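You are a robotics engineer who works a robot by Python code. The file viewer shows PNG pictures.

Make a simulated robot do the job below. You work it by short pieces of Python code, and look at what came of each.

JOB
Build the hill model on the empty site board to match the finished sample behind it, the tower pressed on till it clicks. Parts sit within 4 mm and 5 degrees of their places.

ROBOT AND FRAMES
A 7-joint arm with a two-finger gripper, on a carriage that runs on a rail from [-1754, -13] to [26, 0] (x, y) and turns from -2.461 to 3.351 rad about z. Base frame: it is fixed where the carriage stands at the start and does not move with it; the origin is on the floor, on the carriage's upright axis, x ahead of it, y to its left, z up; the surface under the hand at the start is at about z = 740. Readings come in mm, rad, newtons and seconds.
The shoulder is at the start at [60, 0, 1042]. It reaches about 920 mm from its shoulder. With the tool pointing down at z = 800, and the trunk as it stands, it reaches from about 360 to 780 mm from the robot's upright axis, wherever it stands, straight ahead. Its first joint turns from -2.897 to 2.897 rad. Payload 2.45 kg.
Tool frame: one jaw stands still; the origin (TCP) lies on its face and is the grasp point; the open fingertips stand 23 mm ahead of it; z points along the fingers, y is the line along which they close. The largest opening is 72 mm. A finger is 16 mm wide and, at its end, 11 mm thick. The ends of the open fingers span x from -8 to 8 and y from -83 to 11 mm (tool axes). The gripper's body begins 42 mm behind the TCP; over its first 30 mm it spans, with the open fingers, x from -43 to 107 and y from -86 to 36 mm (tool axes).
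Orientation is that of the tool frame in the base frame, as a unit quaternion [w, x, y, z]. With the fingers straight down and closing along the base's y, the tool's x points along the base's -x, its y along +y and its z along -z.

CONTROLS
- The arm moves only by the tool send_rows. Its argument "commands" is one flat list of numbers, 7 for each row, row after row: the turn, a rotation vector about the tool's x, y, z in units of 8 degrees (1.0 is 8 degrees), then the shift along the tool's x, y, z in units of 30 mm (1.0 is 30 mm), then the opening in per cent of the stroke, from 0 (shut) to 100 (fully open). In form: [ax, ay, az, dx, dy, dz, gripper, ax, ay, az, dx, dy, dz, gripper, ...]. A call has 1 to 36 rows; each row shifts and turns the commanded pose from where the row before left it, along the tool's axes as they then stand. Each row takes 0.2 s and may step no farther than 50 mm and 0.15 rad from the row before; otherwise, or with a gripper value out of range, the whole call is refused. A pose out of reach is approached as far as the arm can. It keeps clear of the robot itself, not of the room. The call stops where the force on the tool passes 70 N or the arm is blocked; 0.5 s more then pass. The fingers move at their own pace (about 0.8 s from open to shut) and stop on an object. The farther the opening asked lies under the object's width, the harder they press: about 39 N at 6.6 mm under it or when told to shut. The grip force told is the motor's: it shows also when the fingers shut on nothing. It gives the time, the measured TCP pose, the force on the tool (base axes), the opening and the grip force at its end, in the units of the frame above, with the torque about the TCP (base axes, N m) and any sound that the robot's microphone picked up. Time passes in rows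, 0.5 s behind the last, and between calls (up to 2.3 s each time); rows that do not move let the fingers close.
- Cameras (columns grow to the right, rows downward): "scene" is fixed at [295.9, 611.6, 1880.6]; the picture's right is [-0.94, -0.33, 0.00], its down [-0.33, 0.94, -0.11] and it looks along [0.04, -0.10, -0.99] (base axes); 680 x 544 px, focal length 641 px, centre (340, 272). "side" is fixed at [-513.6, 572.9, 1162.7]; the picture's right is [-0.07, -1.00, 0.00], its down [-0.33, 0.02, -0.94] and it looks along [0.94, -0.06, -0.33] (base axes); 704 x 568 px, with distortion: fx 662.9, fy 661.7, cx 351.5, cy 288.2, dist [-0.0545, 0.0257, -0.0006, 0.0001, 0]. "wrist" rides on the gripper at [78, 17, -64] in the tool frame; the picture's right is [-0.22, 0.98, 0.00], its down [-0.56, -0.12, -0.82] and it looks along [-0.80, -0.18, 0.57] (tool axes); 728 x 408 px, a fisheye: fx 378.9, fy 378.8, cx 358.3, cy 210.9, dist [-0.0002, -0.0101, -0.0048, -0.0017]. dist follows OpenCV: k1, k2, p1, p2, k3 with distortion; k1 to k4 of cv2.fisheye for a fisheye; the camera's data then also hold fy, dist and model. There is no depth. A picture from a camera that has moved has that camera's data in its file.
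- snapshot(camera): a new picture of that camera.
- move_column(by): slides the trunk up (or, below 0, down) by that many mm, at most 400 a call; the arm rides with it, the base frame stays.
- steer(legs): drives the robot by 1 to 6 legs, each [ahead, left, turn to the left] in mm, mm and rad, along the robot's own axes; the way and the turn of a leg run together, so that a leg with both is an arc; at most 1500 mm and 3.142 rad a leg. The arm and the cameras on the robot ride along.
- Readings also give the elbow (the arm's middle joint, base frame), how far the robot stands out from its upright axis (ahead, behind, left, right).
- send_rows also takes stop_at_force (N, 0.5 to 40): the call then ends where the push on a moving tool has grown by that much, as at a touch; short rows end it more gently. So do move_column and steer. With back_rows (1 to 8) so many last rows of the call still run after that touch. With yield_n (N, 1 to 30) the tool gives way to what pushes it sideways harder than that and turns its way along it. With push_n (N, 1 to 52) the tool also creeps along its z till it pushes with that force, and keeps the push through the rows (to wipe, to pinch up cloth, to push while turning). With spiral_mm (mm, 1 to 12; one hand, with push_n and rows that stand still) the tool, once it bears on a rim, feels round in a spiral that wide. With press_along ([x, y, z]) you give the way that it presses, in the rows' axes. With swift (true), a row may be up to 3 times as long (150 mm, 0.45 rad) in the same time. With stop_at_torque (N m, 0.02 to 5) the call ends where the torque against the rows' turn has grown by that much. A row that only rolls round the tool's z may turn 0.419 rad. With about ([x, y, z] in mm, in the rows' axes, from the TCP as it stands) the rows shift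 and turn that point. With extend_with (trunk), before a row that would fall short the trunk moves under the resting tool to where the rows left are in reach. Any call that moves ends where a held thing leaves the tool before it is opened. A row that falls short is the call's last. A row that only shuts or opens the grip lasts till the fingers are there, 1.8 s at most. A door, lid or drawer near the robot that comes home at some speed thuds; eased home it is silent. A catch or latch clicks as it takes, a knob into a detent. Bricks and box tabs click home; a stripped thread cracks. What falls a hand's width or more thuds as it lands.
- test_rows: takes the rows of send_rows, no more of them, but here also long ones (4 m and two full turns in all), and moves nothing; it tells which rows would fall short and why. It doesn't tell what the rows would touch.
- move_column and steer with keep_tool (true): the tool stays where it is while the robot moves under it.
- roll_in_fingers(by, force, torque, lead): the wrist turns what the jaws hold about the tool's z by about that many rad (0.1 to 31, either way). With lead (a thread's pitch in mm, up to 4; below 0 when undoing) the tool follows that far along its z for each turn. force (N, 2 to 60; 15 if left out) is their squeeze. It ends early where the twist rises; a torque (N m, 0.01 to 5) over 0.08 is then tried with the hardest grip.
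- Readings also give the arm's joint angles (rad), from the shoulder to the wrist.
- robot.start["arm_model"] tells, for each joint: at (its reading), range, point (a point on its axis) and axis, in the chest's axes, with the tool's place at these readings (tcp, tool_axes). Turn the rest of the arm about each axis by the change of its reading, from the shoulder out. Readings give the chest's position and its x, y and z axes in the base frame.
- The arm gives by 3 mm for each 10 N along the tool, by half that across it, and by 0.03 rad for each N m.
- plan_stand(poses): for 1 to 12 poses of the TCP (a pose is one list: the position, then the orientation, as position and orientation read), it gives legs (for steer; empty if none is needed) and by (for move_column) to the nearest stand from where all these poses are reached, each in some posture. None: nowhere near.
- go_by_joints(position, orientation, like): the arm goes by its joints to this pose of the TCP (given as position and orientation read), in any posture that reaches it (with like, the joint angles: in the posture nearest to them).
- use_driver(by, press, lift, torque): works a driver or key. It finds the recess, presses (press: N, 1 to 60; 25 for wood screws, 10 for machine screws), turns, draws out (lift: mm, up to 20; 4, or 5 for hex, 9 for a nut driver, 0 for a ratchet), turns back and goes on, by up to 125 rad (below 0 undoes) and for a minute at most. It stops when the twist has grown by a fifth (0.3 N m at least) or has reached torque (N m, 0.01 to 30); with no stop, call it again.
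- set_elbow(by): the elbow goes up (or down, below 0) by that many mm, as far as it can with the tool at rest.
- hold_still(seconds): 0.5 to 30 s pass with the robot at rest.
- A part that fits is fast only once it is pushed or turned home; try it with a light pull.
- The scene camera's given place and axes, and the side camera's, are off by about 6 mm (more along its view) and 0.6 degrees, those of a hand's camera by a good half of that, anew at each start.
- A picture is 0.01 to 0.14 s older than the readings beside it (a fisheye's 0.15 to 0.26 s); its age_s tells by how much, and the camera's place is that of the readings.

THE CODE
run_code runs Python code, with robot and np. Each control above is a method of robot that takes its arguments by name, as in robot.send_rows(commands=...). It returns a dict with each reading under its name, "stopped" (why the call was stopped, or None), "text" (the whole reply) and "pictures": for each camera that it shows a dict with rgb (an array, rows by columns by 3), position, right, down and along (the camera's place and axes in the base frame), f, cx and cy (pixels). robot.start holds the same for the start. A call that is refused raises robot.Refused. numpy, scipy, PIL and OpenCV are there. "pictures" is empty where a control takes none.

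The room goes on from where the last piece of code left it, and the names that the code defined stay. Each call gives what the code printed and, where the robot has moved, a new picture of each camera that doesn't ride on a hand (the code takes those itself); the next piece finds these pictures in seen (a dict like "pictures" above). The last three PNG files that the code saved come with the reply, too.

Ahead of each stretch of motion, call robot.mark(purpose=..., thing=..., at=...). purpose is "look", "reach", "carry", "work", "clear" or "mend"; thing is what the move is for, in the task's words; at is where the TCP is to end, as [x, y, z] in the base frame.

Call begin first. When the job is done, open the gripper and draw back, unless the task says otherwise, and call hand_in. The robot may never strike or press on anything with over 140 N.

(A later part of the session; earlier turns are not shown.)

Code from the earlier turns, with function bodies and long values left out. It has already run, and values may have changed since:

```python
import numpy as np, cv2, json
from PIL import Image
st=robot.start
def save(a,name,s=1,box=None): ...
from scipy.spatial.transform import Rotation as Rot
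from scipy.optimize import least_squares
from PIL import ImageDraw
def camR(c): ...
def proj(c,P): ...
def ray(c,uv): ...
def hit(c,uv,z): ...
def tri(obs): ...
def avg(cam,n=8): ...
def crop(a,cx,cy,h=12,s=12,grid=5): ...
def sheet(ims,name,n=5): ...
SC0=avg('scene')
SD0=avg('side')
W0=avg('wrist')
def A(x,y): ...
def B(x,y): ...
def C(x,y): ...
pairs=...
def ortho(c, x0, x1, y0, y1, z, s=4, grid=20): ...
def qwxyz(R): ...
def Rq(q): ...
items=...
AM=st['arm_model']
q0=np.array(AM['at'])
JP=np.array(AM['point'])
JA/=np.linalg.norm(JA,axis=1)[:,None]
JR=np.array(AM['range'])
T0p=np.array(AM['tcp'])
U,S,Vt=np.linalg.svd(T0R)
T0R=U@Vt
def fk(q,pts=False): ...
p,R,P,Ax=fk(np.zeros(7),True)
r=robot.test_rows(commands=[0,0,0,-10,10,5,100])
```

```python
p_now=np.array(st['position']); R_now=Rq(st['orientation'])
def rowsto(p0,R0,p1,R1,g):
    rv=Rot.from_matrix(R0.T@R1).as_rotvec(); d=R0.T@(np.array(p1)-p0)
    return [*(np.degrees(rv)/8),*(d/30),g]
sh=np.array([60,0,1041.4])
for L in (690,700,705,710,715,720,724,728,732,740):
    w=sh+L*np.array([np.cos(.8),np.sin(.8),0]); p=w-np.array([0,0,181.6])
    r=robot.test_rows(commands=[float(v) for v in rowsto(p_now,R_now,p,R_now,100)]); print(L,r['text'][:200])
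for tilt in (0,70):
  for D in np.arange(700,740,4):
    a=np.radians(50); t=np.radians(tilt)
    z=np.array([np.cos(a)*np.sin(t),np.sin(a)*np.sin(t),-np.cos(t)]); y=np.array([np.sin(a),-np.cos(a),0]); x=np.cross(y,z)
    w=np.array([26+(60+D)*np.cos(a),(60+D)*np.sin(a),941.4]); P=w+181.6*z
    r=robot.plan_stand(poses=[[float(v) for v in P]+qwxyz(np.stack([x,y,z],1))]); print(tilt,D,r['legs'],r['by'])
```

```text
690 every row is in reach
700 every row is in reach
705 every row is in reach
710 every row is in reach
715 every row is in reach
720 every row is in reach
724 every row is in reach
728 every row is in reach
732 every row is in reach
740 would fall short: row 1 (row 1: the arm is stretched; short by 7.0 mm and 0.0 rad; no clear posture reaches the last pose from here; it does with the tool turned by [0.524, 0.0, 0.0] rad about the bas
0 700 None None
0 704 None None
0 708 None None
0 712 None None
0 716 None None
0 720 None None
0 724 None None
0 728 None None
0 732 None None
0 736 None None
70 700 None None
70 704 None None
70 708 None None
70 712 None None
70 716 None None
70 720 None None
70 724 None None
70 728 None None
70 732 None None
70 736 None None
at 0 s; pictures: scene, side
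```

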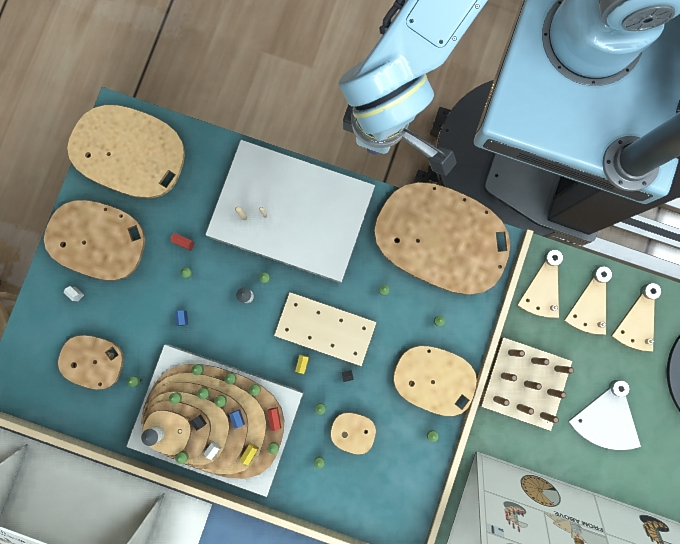

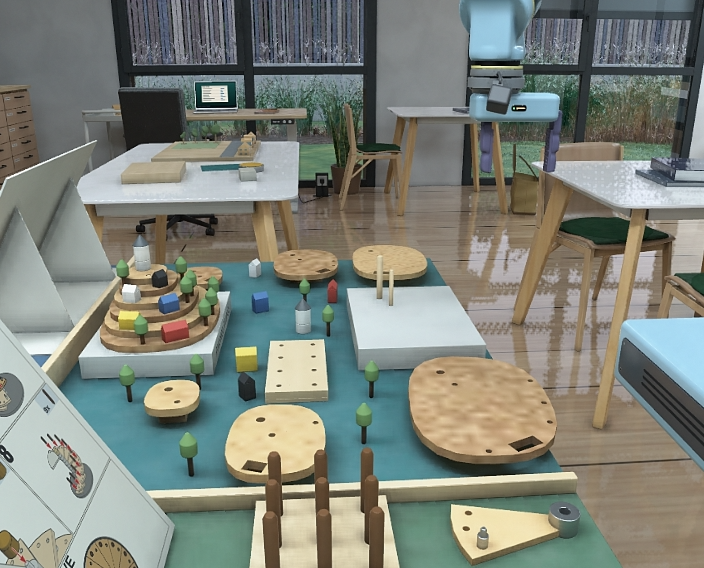

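```python
def blob(c,uv,r=4,it=3):
    g=c['rgb'].astype(float)@np.array([.5,.4,.1]); u,v=uv
    for _ in range(it):
        x0,y0=int(round(u)),int(round(v)); R=int(np.ceil(r))+2
        Y,X=np.mgrid[y0-R:y0+R+1,x0-R:x0+R+1]; p=g[np.clip(Y,0,g.shape[0]-1),np.clip(X,0,g.shape[1]-1)]; d=np.hypot(X-u,Y-v)
        bg=np.median(p[(d>r)&(d<r+2)]); lo=p[d<=r].min()
        w=np.clip(((bg-p)/(bg-lo)-.2)/.4,0,1)*(d<=r); u,v=(w*X).sum()/w.sum(),(w*Y).sum()/w.sum()
    return np.array([u,v])
def Wc(x,y): return (350+x/4-.375,y/4-.375)
VIEWS={'SC0':SC0,'SD0':SD0,'W0':W0}; KIND={'SC0':'scene','SD0':'side','W0':'wrist'}
OBS=[] # view,name,uv,sigma
holes={'p1L','p1S','p1t1','p1t2','p1t3','p1t4','p4L','p4S','p4t','p6L','p6S','p2L','p3L','p3S','rack1','rack2','rack3','rack4'}
for k,(a,b) in pairs.items():
    if k in holes:
        OBS.append(('SC0',k,blob(SC0,a,4.2),.15)); OBS.append(('SD0',k,blob(SD0,b,6 if k[-1]=='L' else 4.5),.15))
    elif 'pin' not in k and 'tree' not in k and k!='tower':
        OBS.append(('SC0',k,np.array(a),.35)); OBS.append(('SD0',k,np.array(b),.35))
more={'p2S':A(394,370),'p3t1':A(455,680),'p3t2':A(377,647),'p5L':A(219,1425),'p5S':A(325,1410),'p5t':A(350,1521)}
for k,a in more.items(): OBS.append(('SC0',k,blob(SC0,a,3.8 if k[-1] in 'LS' else 3),.15))
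for k,a in {'p2L':(536,907),'p2S':(509,867),'p3L':(892,835),'p3S':(877,795),'p3t1':(752,749),'p3t2':(735,794),'p5L':(1300,653),'p5S':(1299,605),'p5t':(1367,563)}.items():
    OBS.append(('W0',k,blob(W0,Wc(*a),3),.2))
OBS.append(('W0','board_far_left',np.array(Wc(773,468)),.4))
OBS+= [('W0','samp_SE',np.array(Wc(1273,429)),.4),('SC0','samp_SE',np.array(A(674,1324)),.35),('SD0','samp_SE',np.array(C(390,185)),.35)]
def corr(c,d):
    R=camR(c); c2=dict(c); Rn=Rot.from_rotvec(d[3:6]).as_matrix()@R
    c2['position']=np.array(c['position'])+R.T@d[:3]; c2['right'],c2['down'],c2['along']=Rn; return c2
def zgroup(n):
    if n[0]=='p' and n[1] in '123456' and '@' not in n: return 'plate'
    if n.startswith('board') or n.startswith('samp_'): return 'board'
    if n.startswith('rack'): return 'rack'
def BA(verbose=True,pose_sig=(.3,.0012)):
    global DC,PT,ZG,DV
    names=sorted({o[1] for o in OBS}); cnt={n:sum(o[1]==n for o in OBS) for n in names}; names=[n for n in names if cnt[n]>1]
    obs=[o for o in OBS if o[1] in names]; idx={n:i for i,n in enumerate(names)}
    P0=np.array([tri([(VIEWS[o[0]],o[2]) for o in obs if o[1]==n]) for n in names])
    kinds=['scene','side','wrist']; G=['plate','board','rack']; wv=[v for v in VIEWS if KIND[v]=='wrist' and any(o[0]==v for o in obs)]
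    byv={v:[o for o in obs if o[0]==v] for v in VIEWS}
    sig={'scene':[6,6,9,.008,.008,.008],'side':[6,6,9,.008,.008,.008],'wrist':[3,3,4,.005,.005,.005]}
    n0=21+6*len(wv)
    def un(x): return {k:x[6*i:6*i+6] for i,k in enumerate(kinds)},dict(zip(G,x[18:21])),{v:x[21+6*i:27+6*i] for i,v in enumerate(wv)},x[n0:].reshape(-1,3)
    def f(x):
        D,Z,V,P=un(x); r=[]
        for v,os in byv.items():
            if not os: continue
            c=corr(VIEWS[v],D[KIND[v]]+(V[v] if v in V else 0))
            r.append(((proj(c,P[[idx[o[1]] for o in os]])-np.array([o[2] for o in os]))/np.array([o[3] for o in os])[:,None]).ravel())
        for k in kinds: r.append(D[k]/sig[k])
        for v in wv: r.append(V[v]/np.repeat(pose_sig,3))
        r.append([(P[i,2]-Z[zgroup(n)])/.2 for i,n in enumerate(names) if zgroup(n)])
        r.append([(Z['plate']-770)/3,(Z['board']-775)/3])
        return np.concatenate(r)
    x0=np.concatenate([np.zeros(18),[770,775,755],np.zeros(6*len(wv)),P0.ravel()])
    s=least_squares(f,x0,loss='soft_l1',f_scale=2,x_scale='jac'); DC,ZG,DV,P=un(s.x); PT=dict(zip(names,P))
    Cov=np.linalg.inv(s.jac.T@s.jac); sd_=np.sqrt(np.diag(Cov)); PT['_sd']=dict(zip(names,sd_[n0:].reshape(-1,3)))
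    if verbose:
        for i,k in enumerate(kinds): print(k,DC[k][:3],np.degrees(DC[k][3:]),'sd',sd_[6*i:6*i+3],np.degrees(sd_[6*i+3:6*i+6]))
        print(ZG)
        for v,os in byv.items():
            if not os: continue
            c=corr(VIEWS[v],DC[KIND[v]]+DV.get(v,0)); e=np.array([proj(c,PT[o[1]])[0]-o[2] for o in os]); j=np.argmax(np.hypot(*e.T))
            print(v,len(os),'rms %.2f'%np.sqrt((e**2).mean()),'worst',os[j][1],e[j],(DV[v][:3],np.degrees(DV[v][3:])) if v in DV else '')
def cal(c,kind): return corr(c,DC[kind])
BA()
for n in ('p1L','p3L','p5L','p5S','samp_SE','board_far_left','board_nr','table'): print(n,PT[n],PT['_sd'][n],np.hypot(PT[n][0]-26,PT[n][1]))
Image.fromarray(ortho(cal(SC0,'scene'),540,800,630,850,ZG['plate'],5,20)).save('a.png')
Image.fromarray(ortho(cal(W0,'wrist'),540,800,630,850,ZG['plate'],4,20)).save('b.png')
```

```text
scene [5.01 6.89 0.44] [-0.13 -0.09  0.11] sd [4.4  4.53 6.29] [0.21 0.21 0.21]
side [-6.08 -3.29  1.89] [ 0.41 -0.    0.02] sd [4.1  2.24 5.76] [0.08 0.2  0.08]
wrist [-2.18  0.37  3.03] [ 0.68 -0.2  -0.15] sd [2.9  2.52 3.1 ] [0.18 0.21 0.15]
{'plate': np.float64(770.3592375744813), 'board': np.float64(774.783794752469), 'rack': np.float64(755.4999943698318)}
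SC0 30 rms 0.12 worst board_nr [-0.5   0.14] 
SD0 24 rms 0.94 worst p3L [1.43 4.06] 
W0 11 rms 0.24 worst samp_SE [-0.66 -0.12] (array([-0.02,  0.  ,  0.02]), array([ 0.03, -0.01, -0.01]))
p1L [253.54 413.35 770.15] [3.59 3.07 1.98] 471.84104674956393
p3L [801.72 616.63 770.63] [5.54 4.06 2.  ] 990.943906780342
p5L [704.79 803.29 770.35] [5.1  4.43 1.99] 1051.6828160721464
p5S [672.71 786.54 770.42] [4.92 4.31 1.99] 1018.2708833859584
samp_SE [569.23 718.49 774.76] [4.41 3.9  1.97] 900.7347835018895
board_far_left [571.62 516.75 774.75] [4.33 3.42 1.97] 751.4867673451947
board_nr [322.83 335.09 774.9 ] [3.78 3.17 1.97] 447.6518433243516
table [862.93 317.68 733.69] [6.2  4.11 2.56] 895.1970909350091
at 0 s; pictures: a.png, b.png
```

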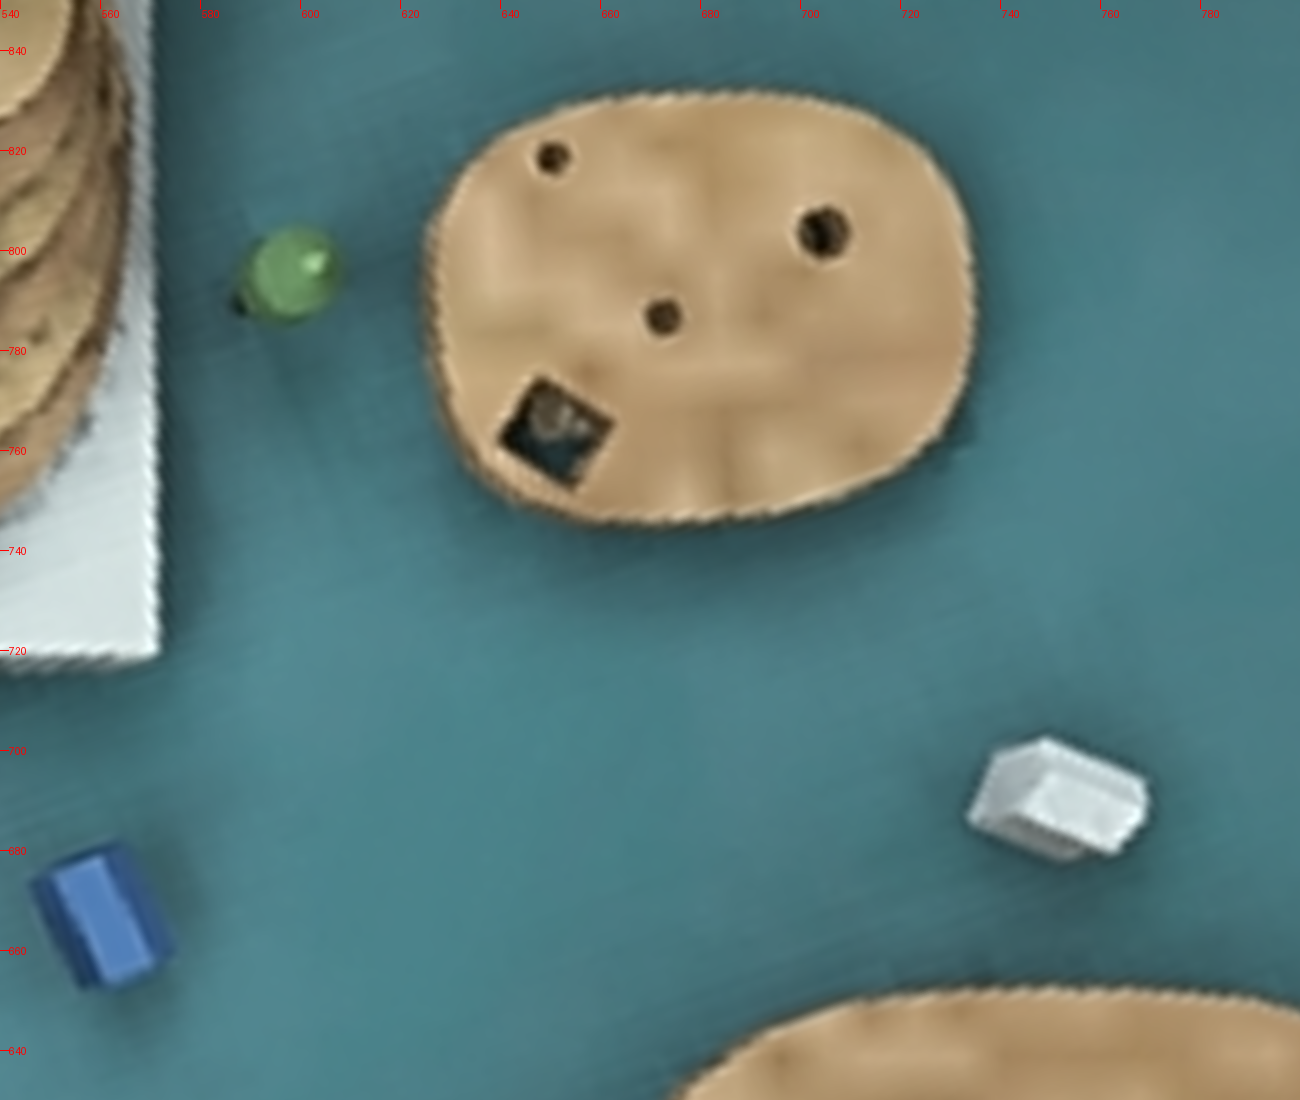

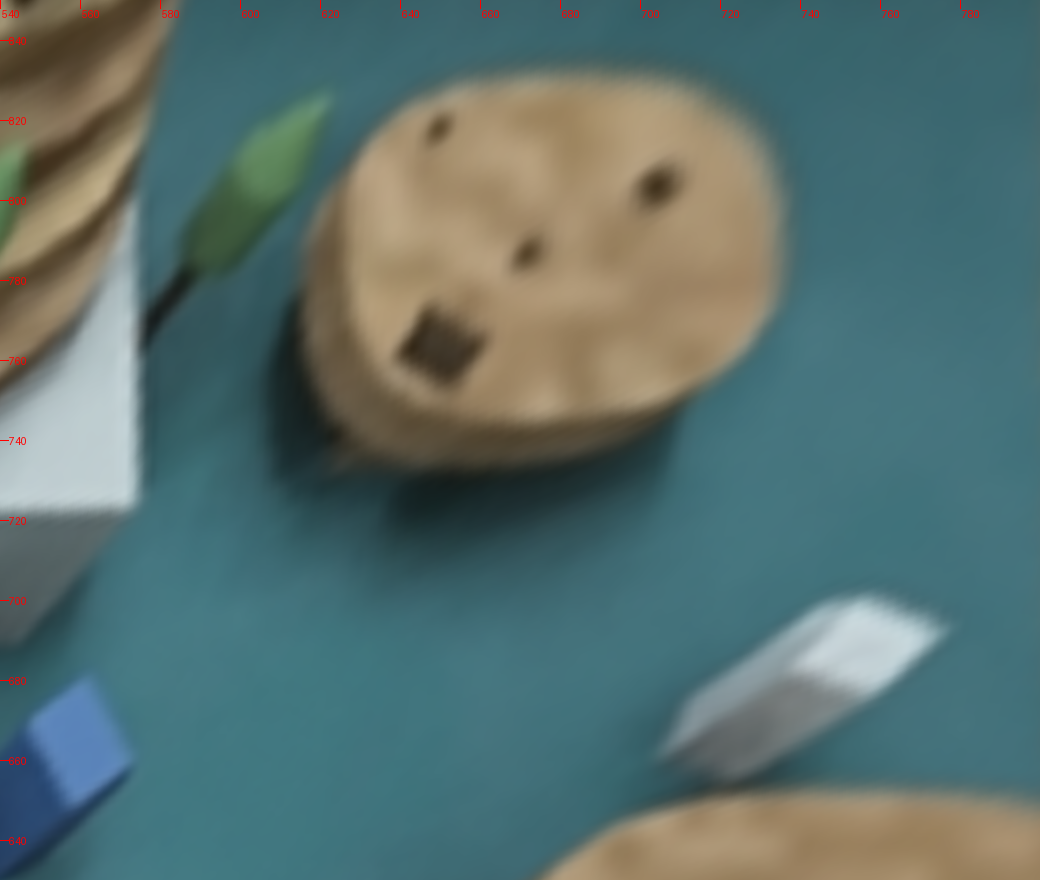

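```python
from scipy.spatial.transform import Slerp
LAST=st
def upd(r):
    global LAST; LAST=r; return r
def cur(): return np.array(LAST['position'],float),Rq(LAST['orientation'])
def show(r):
    p,R=np.array(r['position']),Rq(r['orientation'])
    print('t',r['time_s'],'p',p,'z_ax',np.round(R[:,2],3),'y_yaw %.2f'%np.degrees(np.arctan2(R[1,1],R[0,1])),'F',r['contact_force'],'T',r['torque'],'w',r['width'],'g',r['grasp_force'],'stop',r['stopped'])
    print('   q',r['joint angles'],'elbow',r['elbow'],'chest',r['chest position'],{k:v for k,v in r.items() if k not in st and k!='pictures'})
def wview(name,n=4):
    c=avg('wrist',n); c['tp'],c['tR']=cur(); VIEWS[name]=c; KIND[name]='wrist'; return c
def fview(name,cam,n=4):
    c=avg(cam,n); c['tp'],c['tR']=cur(); VIEWS[name]=c; KIND[name]=cam; return c
W0['tp'],W0['tR']=np.array(st['position']),Rq(st['orientation'])
robot.mark(purpose='reach',thing='largest plate of the hill',at=[-20,472,1039])
r=upd(robot.steer(legs=[[30,0.2,0],[0,0,0.88]])); print(r['text'])
W1=wview('W1')
for c in (W0,W1): print(c['tR'].T@(np.array(c['position'])-c['tp']), np.round(camR(c)@c['tR'],4).tolist())
save(W1['rgb'],'a.png',2)
```

```text
time_s: 3.2
position: [-29.3, 470.8, 1039.4]
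orientation: [0.0, -0.428, 0.904, 0.0]
contact_force: [0.1, 0.4, 0.6]
torque: [0.01, -0.01, -0.02]
width: 71.9
grasp_force: 0.0
joint angles: [-0.407, 0.396, 0.628, 1.977, -0.572, 1.005, 0.929]
elbow: [91.5, 230.9, 1407.2]
trunk travel left (down, up): [-525.0, 65.0]
robot x, y, heading: [19.2, -2.5, 0.881]
stands out: [395.0, 1368.0, 1603.0, 241.0]
chest position: [23.7, -0.3, 1042.7]
chest axes: [[0.6353, 0.7723, 0.0], [-0.7723, 0.6353, 0.0], [0.0, 0.0, 1.0]]
[ 79.6  18.5 -64.8] [[-0.2175, 0.976, 0.0005], [-0.5607, -0.1246, -0.8186], [-0.7989, -0.1784, 0.5744]]
[ 79.99  20.95 -64.9 ] [[-0.2187, 0.9758, -0.0], [-0.5596, -0.1254, -0.8192], [-0.7994, -0.1791, 0.5735]]
at 3 s; pictures: scene, side, a.png
```

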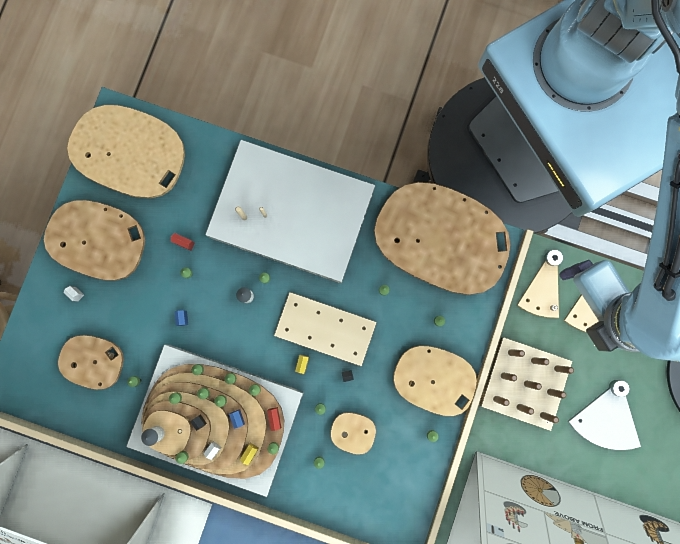

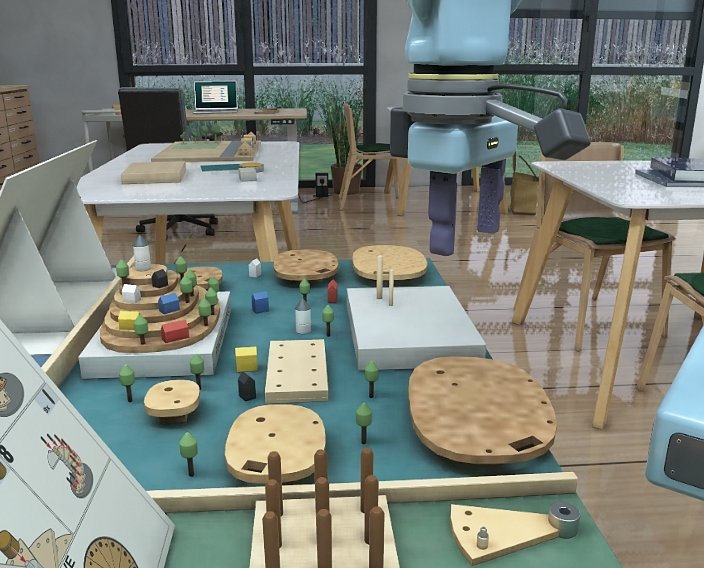

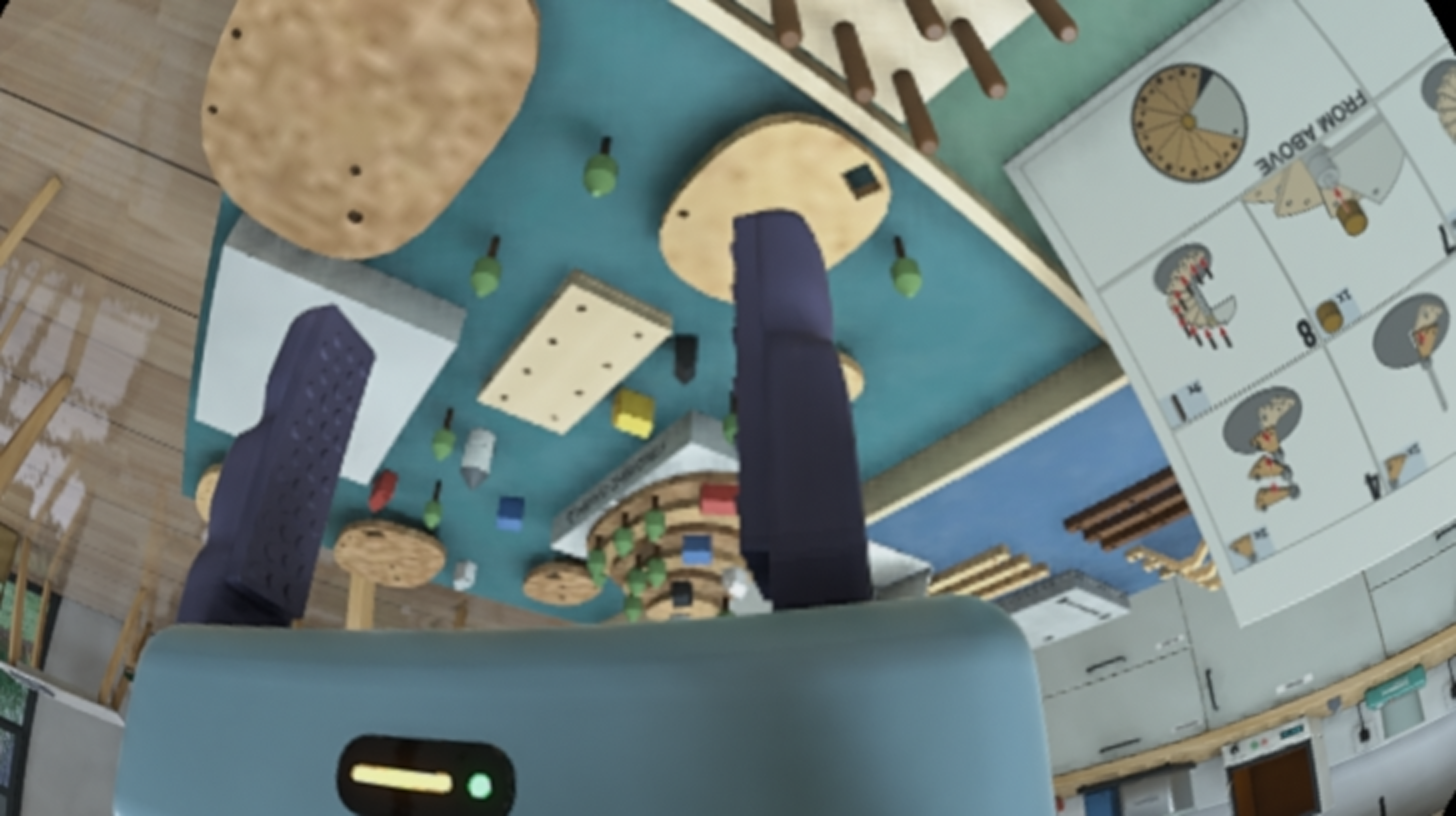

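```python
MNT=np.array([78.,17.,-64.])
def fixw(c): c['pos_given']=np.array(c.get('pos_given',c['position'])); c['position']=c['tp']+c['tR']@MNT; return c
fixw(W0); fixw(W1)
def wview(name,n=4):
    c=avg('wrist',n); c['tp'],c['tR']=cur(); fixw(c); VIEWS[name]=c; KIND[name]='wrist'; return c
SC1=fview('SC1','scene'); SD1=fview('SD1','side')
OBS=[o for o in OBS if not(o[0]=='SD0' and o[1]=='p3L')]
OBS.append(('SD0','p3L',blob(SD0,C(577,75),3.5),.2))
def W2x(x,y): return (x/2-.25,y/2-.25)
for k,a,rr in [('p1L',(355,216),5),('p1S',(355,170),4.5),('p1t1',(212,109),4),('p1t2',(236,34),4.5),('p4t',(683,213),4.5),('rack2',(582,308),4),('rack1',(503,397),3),('rack3',(554,417),3),('rack4',(640,335),4)]:
    OBS.append(('W1',k,blob(W1,W2x(*a),rr),.2))
BA()
ims=[]
for c,kind in ((W1,'wrist'),(SD1,'side'),(SD0,'side'),(SC1,'scene')):
    cc=cal(c,kind); tp,tR=(c['tp'],c['tR']) if 'tp' in c else (W0['tp'],W0['tR'])
    for ctr in ([0,4,20],[0,-76,20]):
        uv=proj(cc,tp+tR@ctr)[0]; h=40 if kind=='wrist' else 20; s=5 if kind=='wrist' else 10
        im=Image.fromarray(crop(c['rgb'],*uv,h=h,s=s,grid=10)[:400,:400]); d=ImageDraw.Draw(im); x0,y0=int(round(uv[0]))-h,int(round(uv[1]))-h
        for y in ((0,11) if ctr[1]>0 else (-72,-83)):
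            for x in (-8,8):
                u=proj(cc,tp+tR@[x,y,23])[0]; X,Y=(u[0]-x0+.5)*s,(u[1]-y0+.5)*s; d.ellipse([X-2,Y-2,X+2,Y+2],fill=(255,255,0) if y in(0,-72) else (0,255,0))
        ims.append(np.array(im))
sheet(ims,'a.png',4)
save(SD1['rgb'],'b.png',4,(380,0,600,270))
```

```text
scene [4.46 3.73 6.28] [ 0.09 -0.27  0.04] sd [3.64 3.67 4.97] [0.17 0.18 0.18]
side [-5.6   2.04  2.83] [ 0.16  0.   -0.03] sd [3.01 1.76 3.41] [0.04 0.17 0.07]
wrist [ 0.41  0.97 -0.77] [ 0.28 -0.03 -0.07] sd [1.85 1.94 1.71] [0.09 0.16 0.12]
{'plate': np.float64(769.8891854987183), 'board': np.float64(775.4089757407646), 'rack': np.float64(755.7879952198529)}
SC0 30 rms 0.09 worst board_nr [-0.39  0.13] 
SD0 24 rms 0.85 worst p2L [0.41 5.72] 
W0 11 rms 0.25 worst board_far_left [-0.32 -0.6 ] (array([ 0.01, -0.08,  0.09]), array([0.01, 0.01, 0.01]))
W1 9 rms 0.09 worst rack3 [ 0.23 -0.05] (array([-0.  ,  0.09, -0.09]), array([ 0.01, -0.01, -0.01]))
at 3 s; pictures: a.png, b.png
```

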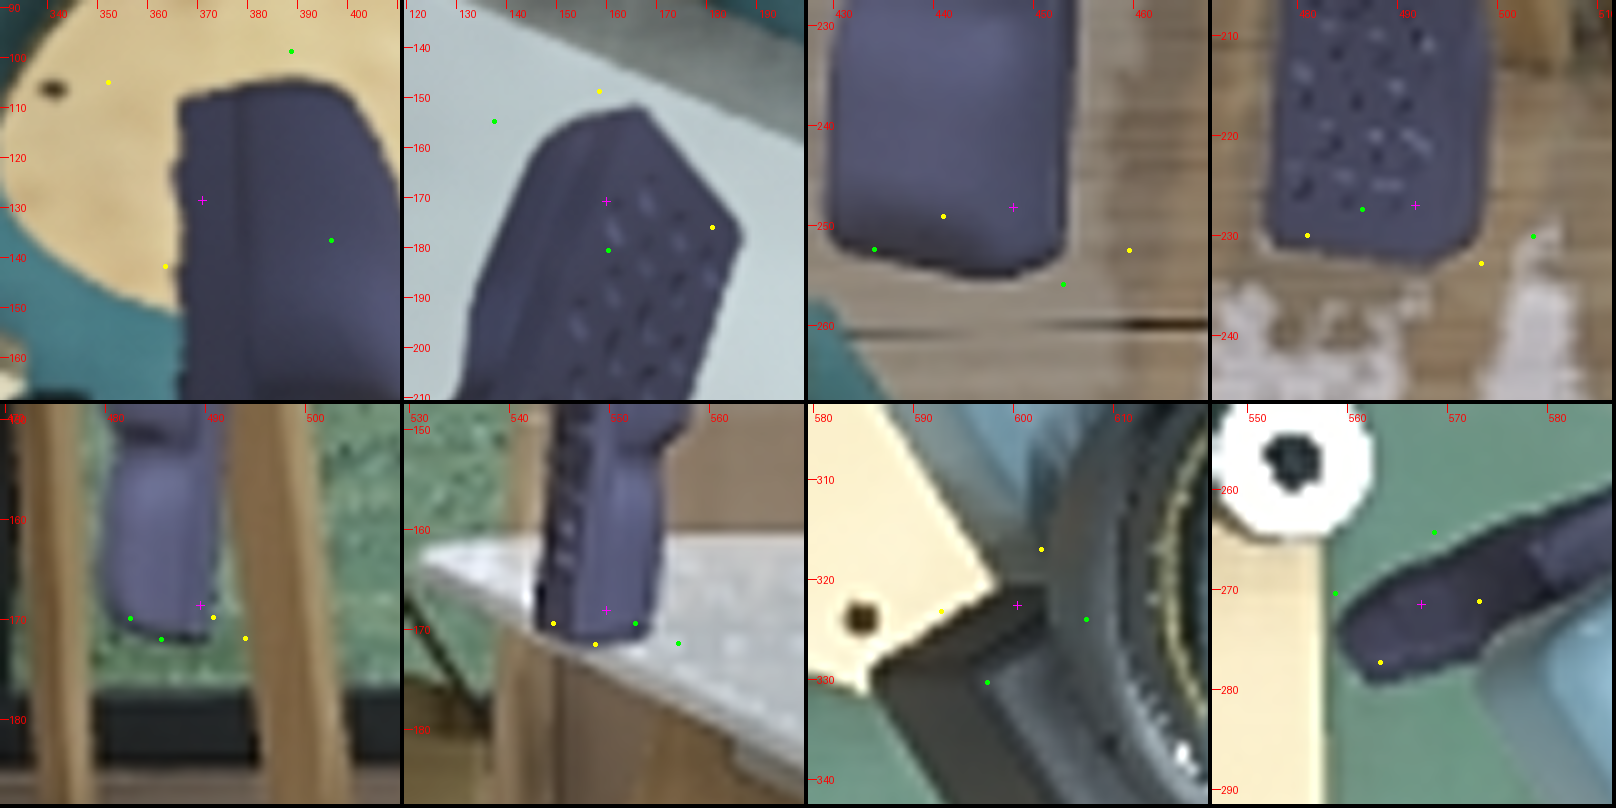

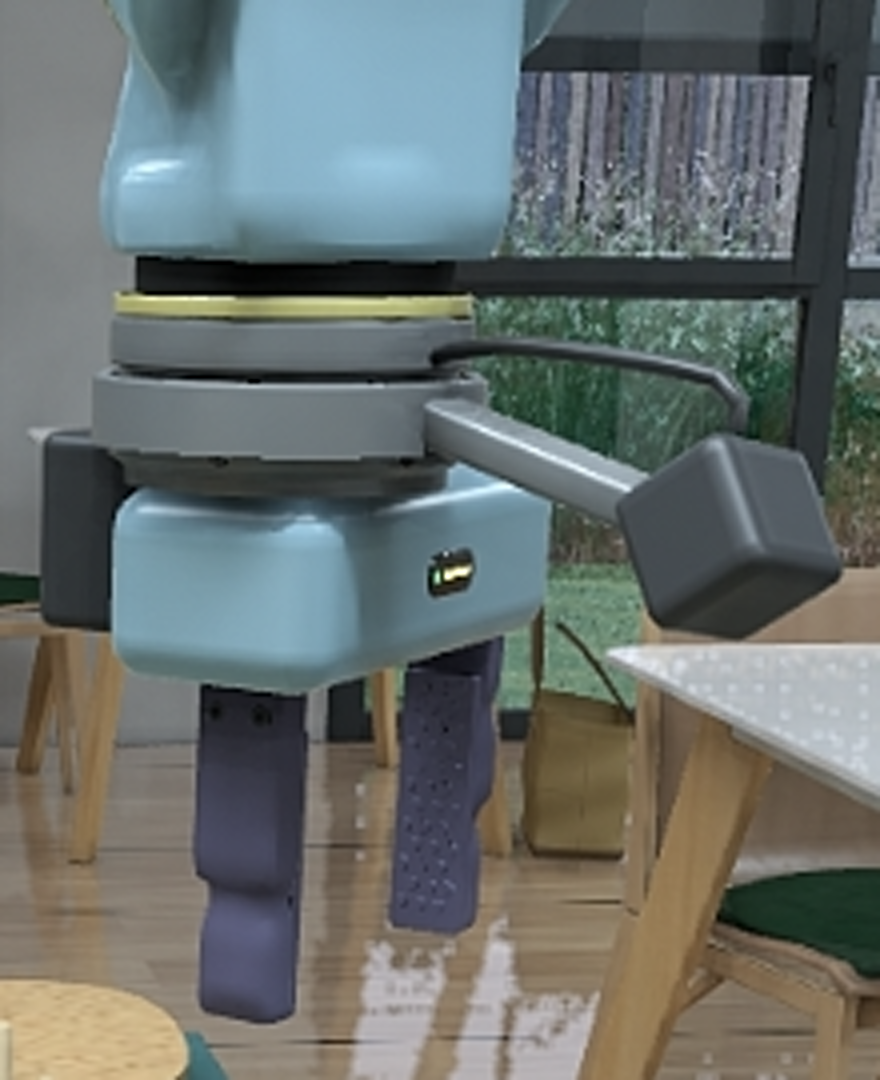

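```python
SD0['tp'],SD0['tR']=W0['tp'],W0['tR']; SC0['tp'],SC0['tR']=W0['tp'],W0['tR']
KOBS=[('W1',(8,0,23),(366,108.5),2),('W1',(8,-71.9,23),(166,151),1.5),('W1',(-8,-71.9,23),(187,177.5),1.5),
('SD1',(-8,-71.9,23),(476.1,231.5),.9),('SD1',(8,-71.9,23),(493.3,233.2),.9),('SD0',(8,0,23),(490.8,172.3),.6),('SD0',(-8,-71.9,23),(542.5,170.4),.6),('SC1',(8,-71.9,23),(562.6,279.5),1.)]
OBS=[o for o in OBS if not(o[0]=='SD0' and o[1] in('p2L','p3S'))]
OBS+=[('SD0','p2L',blob(SD0,C(812,63),3.2),.25),('SD0','p3S',blob(SD0,C(599,88),3),.25)]
import scipy.sparse as sp
def BA(verbose=True,pose_sig=(.3,.001)):
    global DC,PT,ZG,DV,PSD
    cnt={}
    for o in OBS: cnt[o[1]]=cnt.get(o[1],0)+1
    names=sorted(n for n in cnt if cnt[n]>1)
    obs=[o for o in OBS if o[1] in names]; idx={n:i for i,n in enumerate(names)}
    P0=np.array([PT[n] if n in PT else tri([(cal(VIEWS[o[0]],KIND[o[0]]),o[2]) for o in obs if o[1]==n]) for n in names])
    kinds=['scene','side','wrist']; G=['plate','board','rack']; wv=[v for v in VIEWS if KIND[v]=='wrist' and any(o[0]==v for o in obs)]
    byv={v:[o for o in obs if o[0]==v] for v in VIEWS}; byv={v:o for v,o in byv.items() if o}
    pre={v:([idx[o[1]] for o in os],np.array([o[2] for o in os]),np.array([o[3] for o in os])[:,None]) for v,os in byv.items()}
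    sig={'scene':[6,6,9,.008,.008,.008],'side':[6,6,9,.008,.008,.008],'wrist':[3,3,4,.005,.005,.005]}
    n0=21+6*len(wv); zi=[(i,G.index(zgroup(n))) for i,n in enumerate(names) if zgroup(n)]; zi=np.array(zi)
    def un(x): return {k:x[6*i:6*i+6] for i,k in enumerate(kinds)},dict(zip(G,x[18:21])),{v:x[21+6*i:27+6*i] for i,v in enumerate(wv)},x[n0:].reshape(-1,3)
    def kres(D): return [(proj(corr(VIEWS[v],D[KIND[v]]),VIEWS[v]['tp']+VIEWS[v]['tR']@np.array(p))[0]-uv)/s for v,p,uv,s in KOBS]
    def f(x):
        D,Z,V,P=un(x); r=[]
        for v,(ii,uv,s) in pre.items():
            r.append(((proj(corr(VIEWS[v],D[KIND[v]]+(V[v] if v in V else 0)),P[ii])-uv)/s).ravel())
        r+=kres(D)
        for k in kinds: r.append(D[k]/sig[k])
        for v in wv: r.append(V[v]/np.repeat(pose_sig,3))
        r.append((P[zi[:,0],2]-x[18:21][zi[:,1]])/.15)
        r.append([(Z['plate']-770)/3,(Z['board']-775)/3])
        return np.concatenate(r)
    x0=np.concatenate([*[DC[k] for k in kinds],[ZG[g] for g in G],*[DV.get(v,np.zeros(6)) for v in wv],P0.ravel()])
    s=least_squares(f,x0,loss='soft_l1',f_scale=2,x_scale='jac',max_nfev=30); DC,ZG,DV,P=un(s.x); PT=dict(zip(names,P))
    Cov=np.linalg.inv(s.jac.T@s.jac); sd_=np.sqrt(np.diag(Cov)); PSD=dict(zip(names,sd_[n0:].reshape(-1,3)))
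    if verbose:
        for i,k in enumerate(kinds): print(k,DC[k][:3],np.degrees(DC[k][3:]),'sd',sd_[6*i:6*i+3],np.degrees(sd_[6*i+3:6*i+6]))
        print({k:round(float(v),2) for k,v in ZG.items()},'K',np.array(kres(DC)).ravel().round(1))
        for v,os in byv.items():
            c=corr(VIEWS[v],DC[KIND[v]]+DV.get(v,0)); e=np.array([proj(c,PT[o[1]])[0]-o[2] for o in os]); j=np.argmax(np.hypot(*e.T))
            print(v,len(os),'rms %.2f'%np.sqrt((e**2).mean()),'worst',os[j][1],e[j],*((DV[v][:3],np.degrees(DV[v][3:])) if v in DV else ''))
BA()
for n in ('p1L','p1S','p3L','p5L','samp_SE','board_far_left','board_nr','table'): print(n,PT[n],PSD[n],np.hypot(PT[n][0]-24,PT[n][1]))
def cv_(name): return corr(VIEWS[name],DC[KIND[name]]+DV.get(name,0))
sheet([ortho(cv_('SC0'),55,115,325,405,ZG['plate'],9,10),ortho(cv_('SD0'),55,115,325,405,ZG['plate'],9,10)],'a.png',2)
```

```text
scene [10.28 -4.32 12.  ] [ 0.34 -0.19  0.13] sd [3.27 3.31 2.44] [0.17 0.16 0.1 ]
side [0.51 1.81 6.38] [0.1  0.12 0.02] sd [1.25 0.6  1.9 ] [0.03 0.1  0.05]
wrist [-2.52  0.26 -2.3 ] [ 0.27 -0.06 -0.04] sd [0.62 0.39 0.87] [0.08 0.11 0.08]
{'plate': 772.76, 'board': 778.43, 'rack': 758.83} K [-2.   0.1  0.9 -0.1  1.6  0.2  0.  -0.8  0.2  0.5  1.   0.3 -0.7 -0.6  9.  -4.6]
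SC0 30 rms 0.09 worst board_nr [-0.42  0.15]
SD0 24 rms 0.17 worst board_far_near [-0.02 -0.63]
W0 11 rms 0.25 worst board_far_left [-0.36 -0.54] [-0.04 -0.03  0.08] [ 0.01  0.01 -0.02]
W1 9 rms 0.09 worst rack3 [0.28 0.02] [-0.05  0.02 -0.25] [-0.01 -0.    0.02]
p1L [248.45 410.34 772.74] [1.09 0.52 0.88] 467.7178373294677
p1S [214.41 398.61 772.77] [1.02 0.49 0.88] 441.7519815786484
p3L [789.03 610.63 772.77] [2.53 1.43 0.89] 978.8475583324994
p5L [694.08 795.47 772.74] [2.33 1.66 0.89] 1040.0883645477213
samp_SE [559.95 711.87 778.43] [1.92 1.35 0.94] 891.0623275597902
board_far_left [562.09 512.8  778.43] [1.79 1.03 0.94] 743.3076012127315
board_nr [316.55 333.42 778.49] [1.34 0.73 0.94] 443.5726629719415
table [845.68 318.18 741.7 ] [2.92 1.51 1.44] 881.1344135464653
at 3 s; pictures: a.png
```

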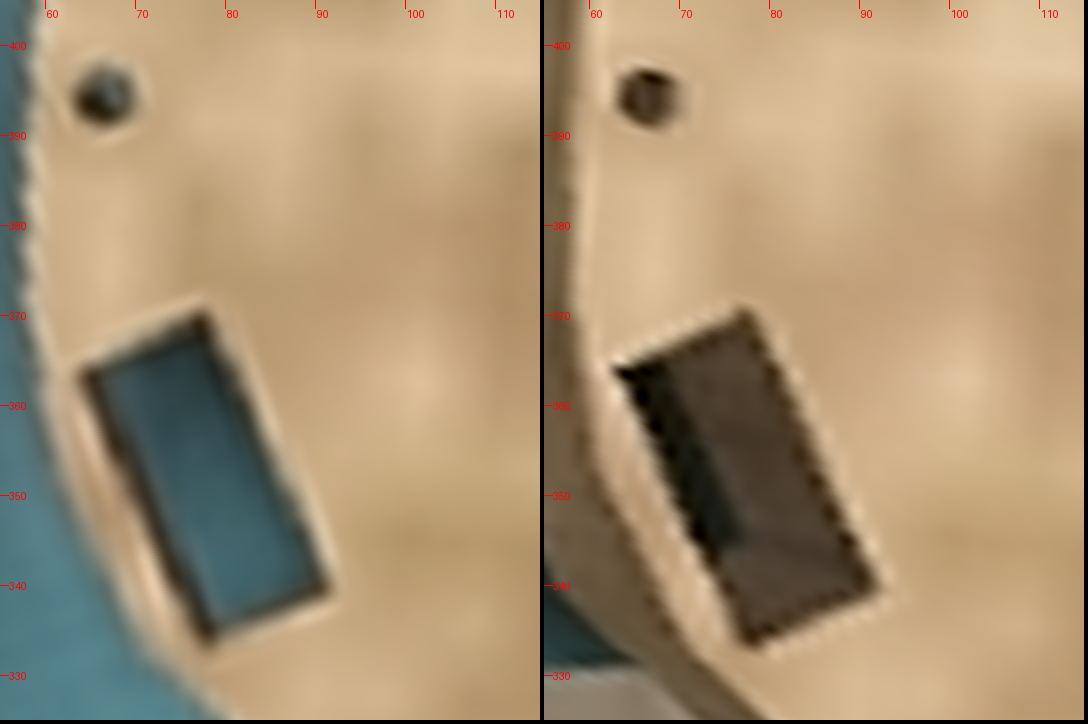

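```python
KOBS=[k for k in KOBS if k[0]!='SC1']; BA(False)
for n in ('p1L','p5L','samp_SE','table'): print(n,PT[n],PSD[n],np.hypot(PT[n][0]-24,PT[n][1]))
print(ZG)
def Rz(a): return Rot.from_euler('z',a,degrees=True).as_matrix()
def Rax(ax,a): ax=np.array(ax,float); return Rot.from_rotvec(ax/np.linalg.norm(ax)*np.radians(a)).as_matrix()
def dirv(a): return np.array([np.cos(np.radians(a)),np.sin(np.radians(a)),0])
def Rdown(yyaw,tilt=0,toward=0):
    # tool down, +y along yyaw; then the fingers lean by tilt toward the bearing 'toward'
    y=dirv(yyaw); z=np.array([0,0,-1.]); R=np.stack([np.cross(y,z),y,z],1)
    return Rax(dirv(toward-90),tilt)@R
def pct(w): return float(np.clip(w/72*100,0,100))
CMD={'p':None,'R':None,'g':100.}
def plan(wps,v=40,w=7.5,blend=25,acc=2.5,p0=None,R0=None,g0=None,vend=None):
    """wps: (p,R,opening% [,vmax mm/row]); gives the poses of the rows along a path with rounded corners"""
    if p0 is None: p0,R0=cur()
    if g0 is None: g0=CMD['g']
    P=[np.array(p0,float)]+[np.array(x[0],float) for x in wps]; Rs=[R0]+[x[1] for x in wps]; G=[g0]+[x[2] for x in wps]
    V=[x[3] if len(x)>3 else v for x in wps]; n=len(wps)
    rv=[Rot.from_matrix(Rs[i+1]@Rs[i].T).as_rotvec() for i in range(n)]
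    L=[max(np.linalg.norm(P[i+1]-P[i]),np.degrees(np.linalg.norm(rv[i]))/w*V[i],1e-3) for i in range(n)]
    S=np.concatenate([[0],np.cumsum(L)]); bl=blend if hasattr(blend,'__len__') else [blend]*(n-1)
    b=[0]+[min(bl[i],L[i]*(.5 if i>0 else .9),L[i+1]*(.5 if i+1<n-1 else .9)) for i in range(n-1)]+[0]
    def ramp(x,bb): return np.maximum(x,0) if bb<=0 else np.where(x<-bb,0,np.where(x>bb,x,(x+bb)**2/(4*bb)))
    def fr(s): return [float(np.clip((ramp(s-S[i],b[i])-ramp(s-S[i+1],b[i+1]))/L[i],0,1)) for i in range(n)]
    ss=np.linspace(0,S[-1],1500); ds=ss[1]; vv=np.array([V[min(np.searchsorted(S,s,side='right')-1,n-1)] for s in ss],float)
    a=max(V)/acc; vv[0]=min(vv[0],max(V)*.12); vv[-1]=min(vv[-1],vend or max(min(V)*.12,1))
    for i in range(1,len(ss)): vv[i]=min(vv[i],np.sqrt(vv[i-1]**2+2*a*ds))
    for i in range(len(ss)-2,-1,-1): vv[i]=min(vv[i],np.sqrt(vv[i+1]**2+2*a*ds))
    T=np.concatenate([[0],np.cumsum(2*ds/(vv[1:]+vv[:-1]))]); N=max(1,int(np.ceil(T[-1]))); out=[]
    for s in np.interp(np.arange(1,N+1)*T[-1]/N,T,ss):
        f=fr(s); p=P[0]+sum(f[i]*(P[i+1]-P[i]) for i in range(n)); R=R0; g=G[0]+sum(f[i]*(G[i+1]-G[i]) for i in range(n))
        for i in range(n): R=Rot.from_rotvec(rv[i]*f[i]).as_matrix()@R
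        out.append((p,R,g))
    return out
def torows(poses,p0=None,R0=None):
    if p0 is None: p0,R0=cur()
    rows=[]
    for p,R,g in poses: rows.append([float(x) for x in rowsto(p0,R0,p,R,float(np.clip(g,0,100)))]); p0,R0=p,R
    return rows
def flat(rows): return [x for r in rows for x in r]
def test(poses):
    rows=torows(poses); 
    if len(rows)>36: rows=torows(poses[1::2]+[poses[-1]])
    return robot.test_rows(commands=flat(rows))['text']
def run(poses,quiet=False,**kw):
    for i in range(0,len(poses),36):
        ch=poses[i:i+36]; r=upd(robot.send_rows(commands=flat(torows(ch)),**kw)); CMD.update(p=ch[-1][0],R=ch[-1][1],g=ch[-1][2])
        if r['stopped']: break
    if not quiet:
        show(r); p,R=cur(); print('   rows',len(poses),'err',p-poses[-1][0],np.degrees(Rot.from_matrix(R@poses[-1][1].T).as_rotvec()))
    return r
CH={'p':np.array([24.,0,1042]),'h':0.8824}
def ik(p,R,q=None,ch=None,n=60):
    ch=ch or CH; Rc=Rz(np.degrees(ch['h'])); pc=Rc.T@(np.array(p)-ch['p']); Rr=Rc.T@R; q=np.array(LAST['joint angles'] if q is None else q,float)
    for _ in range(n):
        t,Rt,P,Ax=fk(q,True); e=np.concatenate([(pc-t)/300,Rot.from_matrix(Rr@Rt.T).as_rotvec()])
        if np.linalg.norm(e)<1e-4: break
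        J=np.vstack([np.cross(Ax,t-P).T/300,Ax.T]); dq=J.T@np.linalg.solve(J@J.T+1e-3*np.eye(6),e); q=np.clip(q+dq*min(1,.3/np.abs(dq).max()),JR[:,0],JR[:,1])
    return q,np.linalg.norm(e)
def ikpath(poses,q=None,ch=None):
    Q=[]
    for p,R,g in poses: q,e=ik(p,R,q,ch); Q.append(np.append(q,e))
    return np.array(Q)
ps=plan([([71,349,845],Rdown(25),pct(22))])
print(len(ps),test(ps)); print(ikpath(ps)[[0,len(ps)//2,-1]])
ps2=plan([([71,349,785],Rdown(25),30),([71,349,890],Rdown(25),30),([340,385,890],Rdown(30),30),([340,385,800],Rdown(30),30)]); print(ikpath(ps2)[::4])
```

```text
p1L [249.35 410.27 772.27] [1.08 0.52 0.88] 468.08387630044626
p5L [695.23 794.78 772.27] [2.33 1.65 0.88] 1040.297718753557
samp_SE [561.16 711.5  777.93] [1.92 1.33 0.93] 891.4967898886366
table [846.99 317.1  741.03] [2.9  1.51 1.43] 881.9711943567587
{'plate': np.float64(772.2872323335545), 'board': np.float64(777.9261023822186), 'rack': np.float64(758.3796301515392)}
18 every row is in reach
[[-0.41  0.39  0.62  1.99 -0.56  0.99  0.97  0.  ]
 [-0.58  0.43  0.25  2.34 -0.39  0.46  2.07  0.  ]
 [-0.66  0.62 -0.    2.53 -0.02 -0.01  2.7   0.  ]]
[[-0.41  0.39  0.62  2.   -0.56  0.98  0.97  0.  ]
 [-0.48  0.42  0.46  2.17 -0.5   0.72  1.49  0.  ]
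 [-0.6   0.49  0.24  2.32 -0.43  0.42  2.02  0.  ]
 [-0.71  0.62  0.03  2.43 -0.23  0.1   2.43  0.  ]
 [-0.66  0.78 -0.    2.51  0.03 -0.17  2.71  0.  ]
 [-0.47  0.48  0.03  2.49 -0.12  0.2   2.51  0.  ]
 [-0.03  0.57  0.11  2.24 -0.28  0.4   2.13  0.  ]
 [ 0.06  0.8   0.08  2.08 -0.31  0.31  2.07  0.  ]]
at 3 s; pictures: scene, side
```

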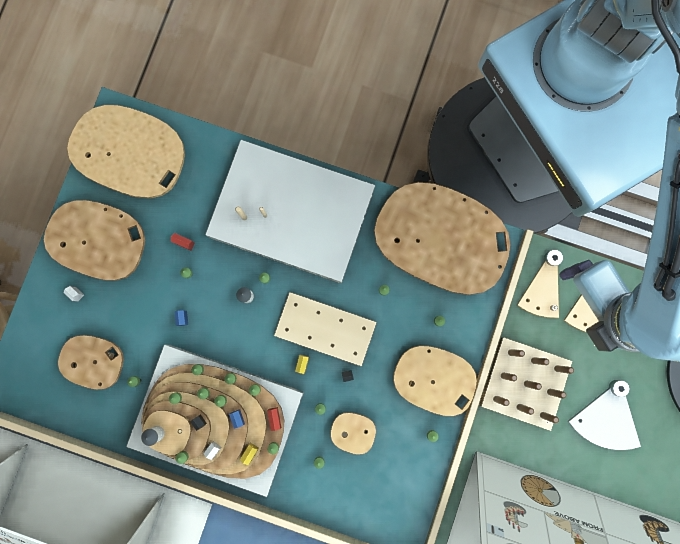

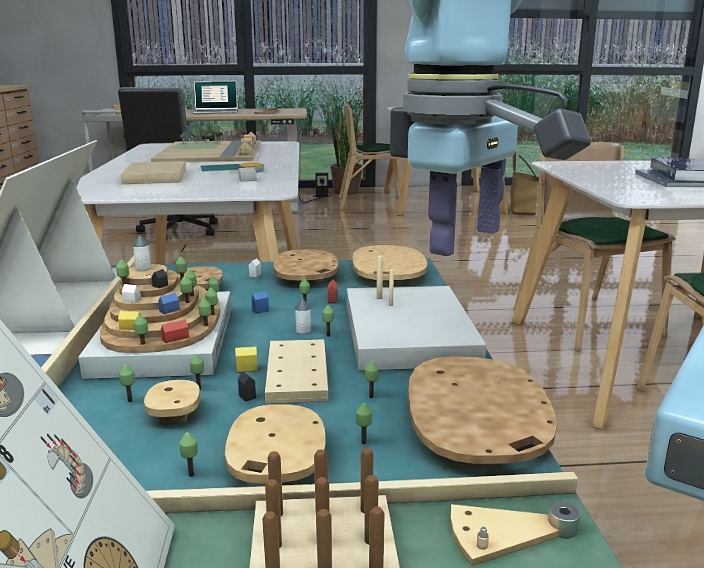

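```python
robot.mark(purpose='reach',thing='largest plate of the hill',at=[72,349,820])
r=upd(robot.move_column(by=-160)); show(r); CH['p'][2]=882
W2=wview('W2')
ps=plan([([72,349,820],Rdown(25),pct(18))]); print(test(ps)); print(ikpath(ps)[[0,-1]])
r=run(ps)
W3=wview('W3'); SD3=fview('SD3','side')
sheet([W2['rgb'],W3['rgb']],'a.png',2)
```

```text
t 5.7 p [-31.  472.2 879.3] z_ax [-0.  0. -1.] y_yaw 140.67 F [-0.4, 0.3, 0.8] T [0.01, -0.03, -0.01] w 71.9 g 0.0 stop None
   q [-0.407, 0.396, 0.627, 1.977, -0.571, 1.005, 0.927] elbow [89.8, 229.2, 1245.3] chest [23.4, 0.4, 880.4] {}
every row is in reach
[[-0.41  0.39  0.62  1.99 -0.56  0.99  0.97  0.  ]
 [-0.51  0.21  0.16  2.46 -0.21  0.56  2.61  0.  ]]
t 9.7 p [ 71.9 349.  820.2] z_ax [ 0.  0. -1.] y_yaw 25.07 F [-0.6, -0.8, -0.3] T [0.02, -0.03, 0.01] w 18.4 g 0.0 stop None
   q [-0.539, 0.204, 0.124, 2.461, -0.194, 0.555, 2.583] elbow [74.0, 166.4, 1270.0] chest [23.4, 0.3, 880.4] {"joints allow a turn about the tool's z of": [3.142, -6.283]}
   rows 18 err [-0.1  0.   0.2] [-0.    0.    0.07]
at 10 s; pictures: scene, side, a.png
```

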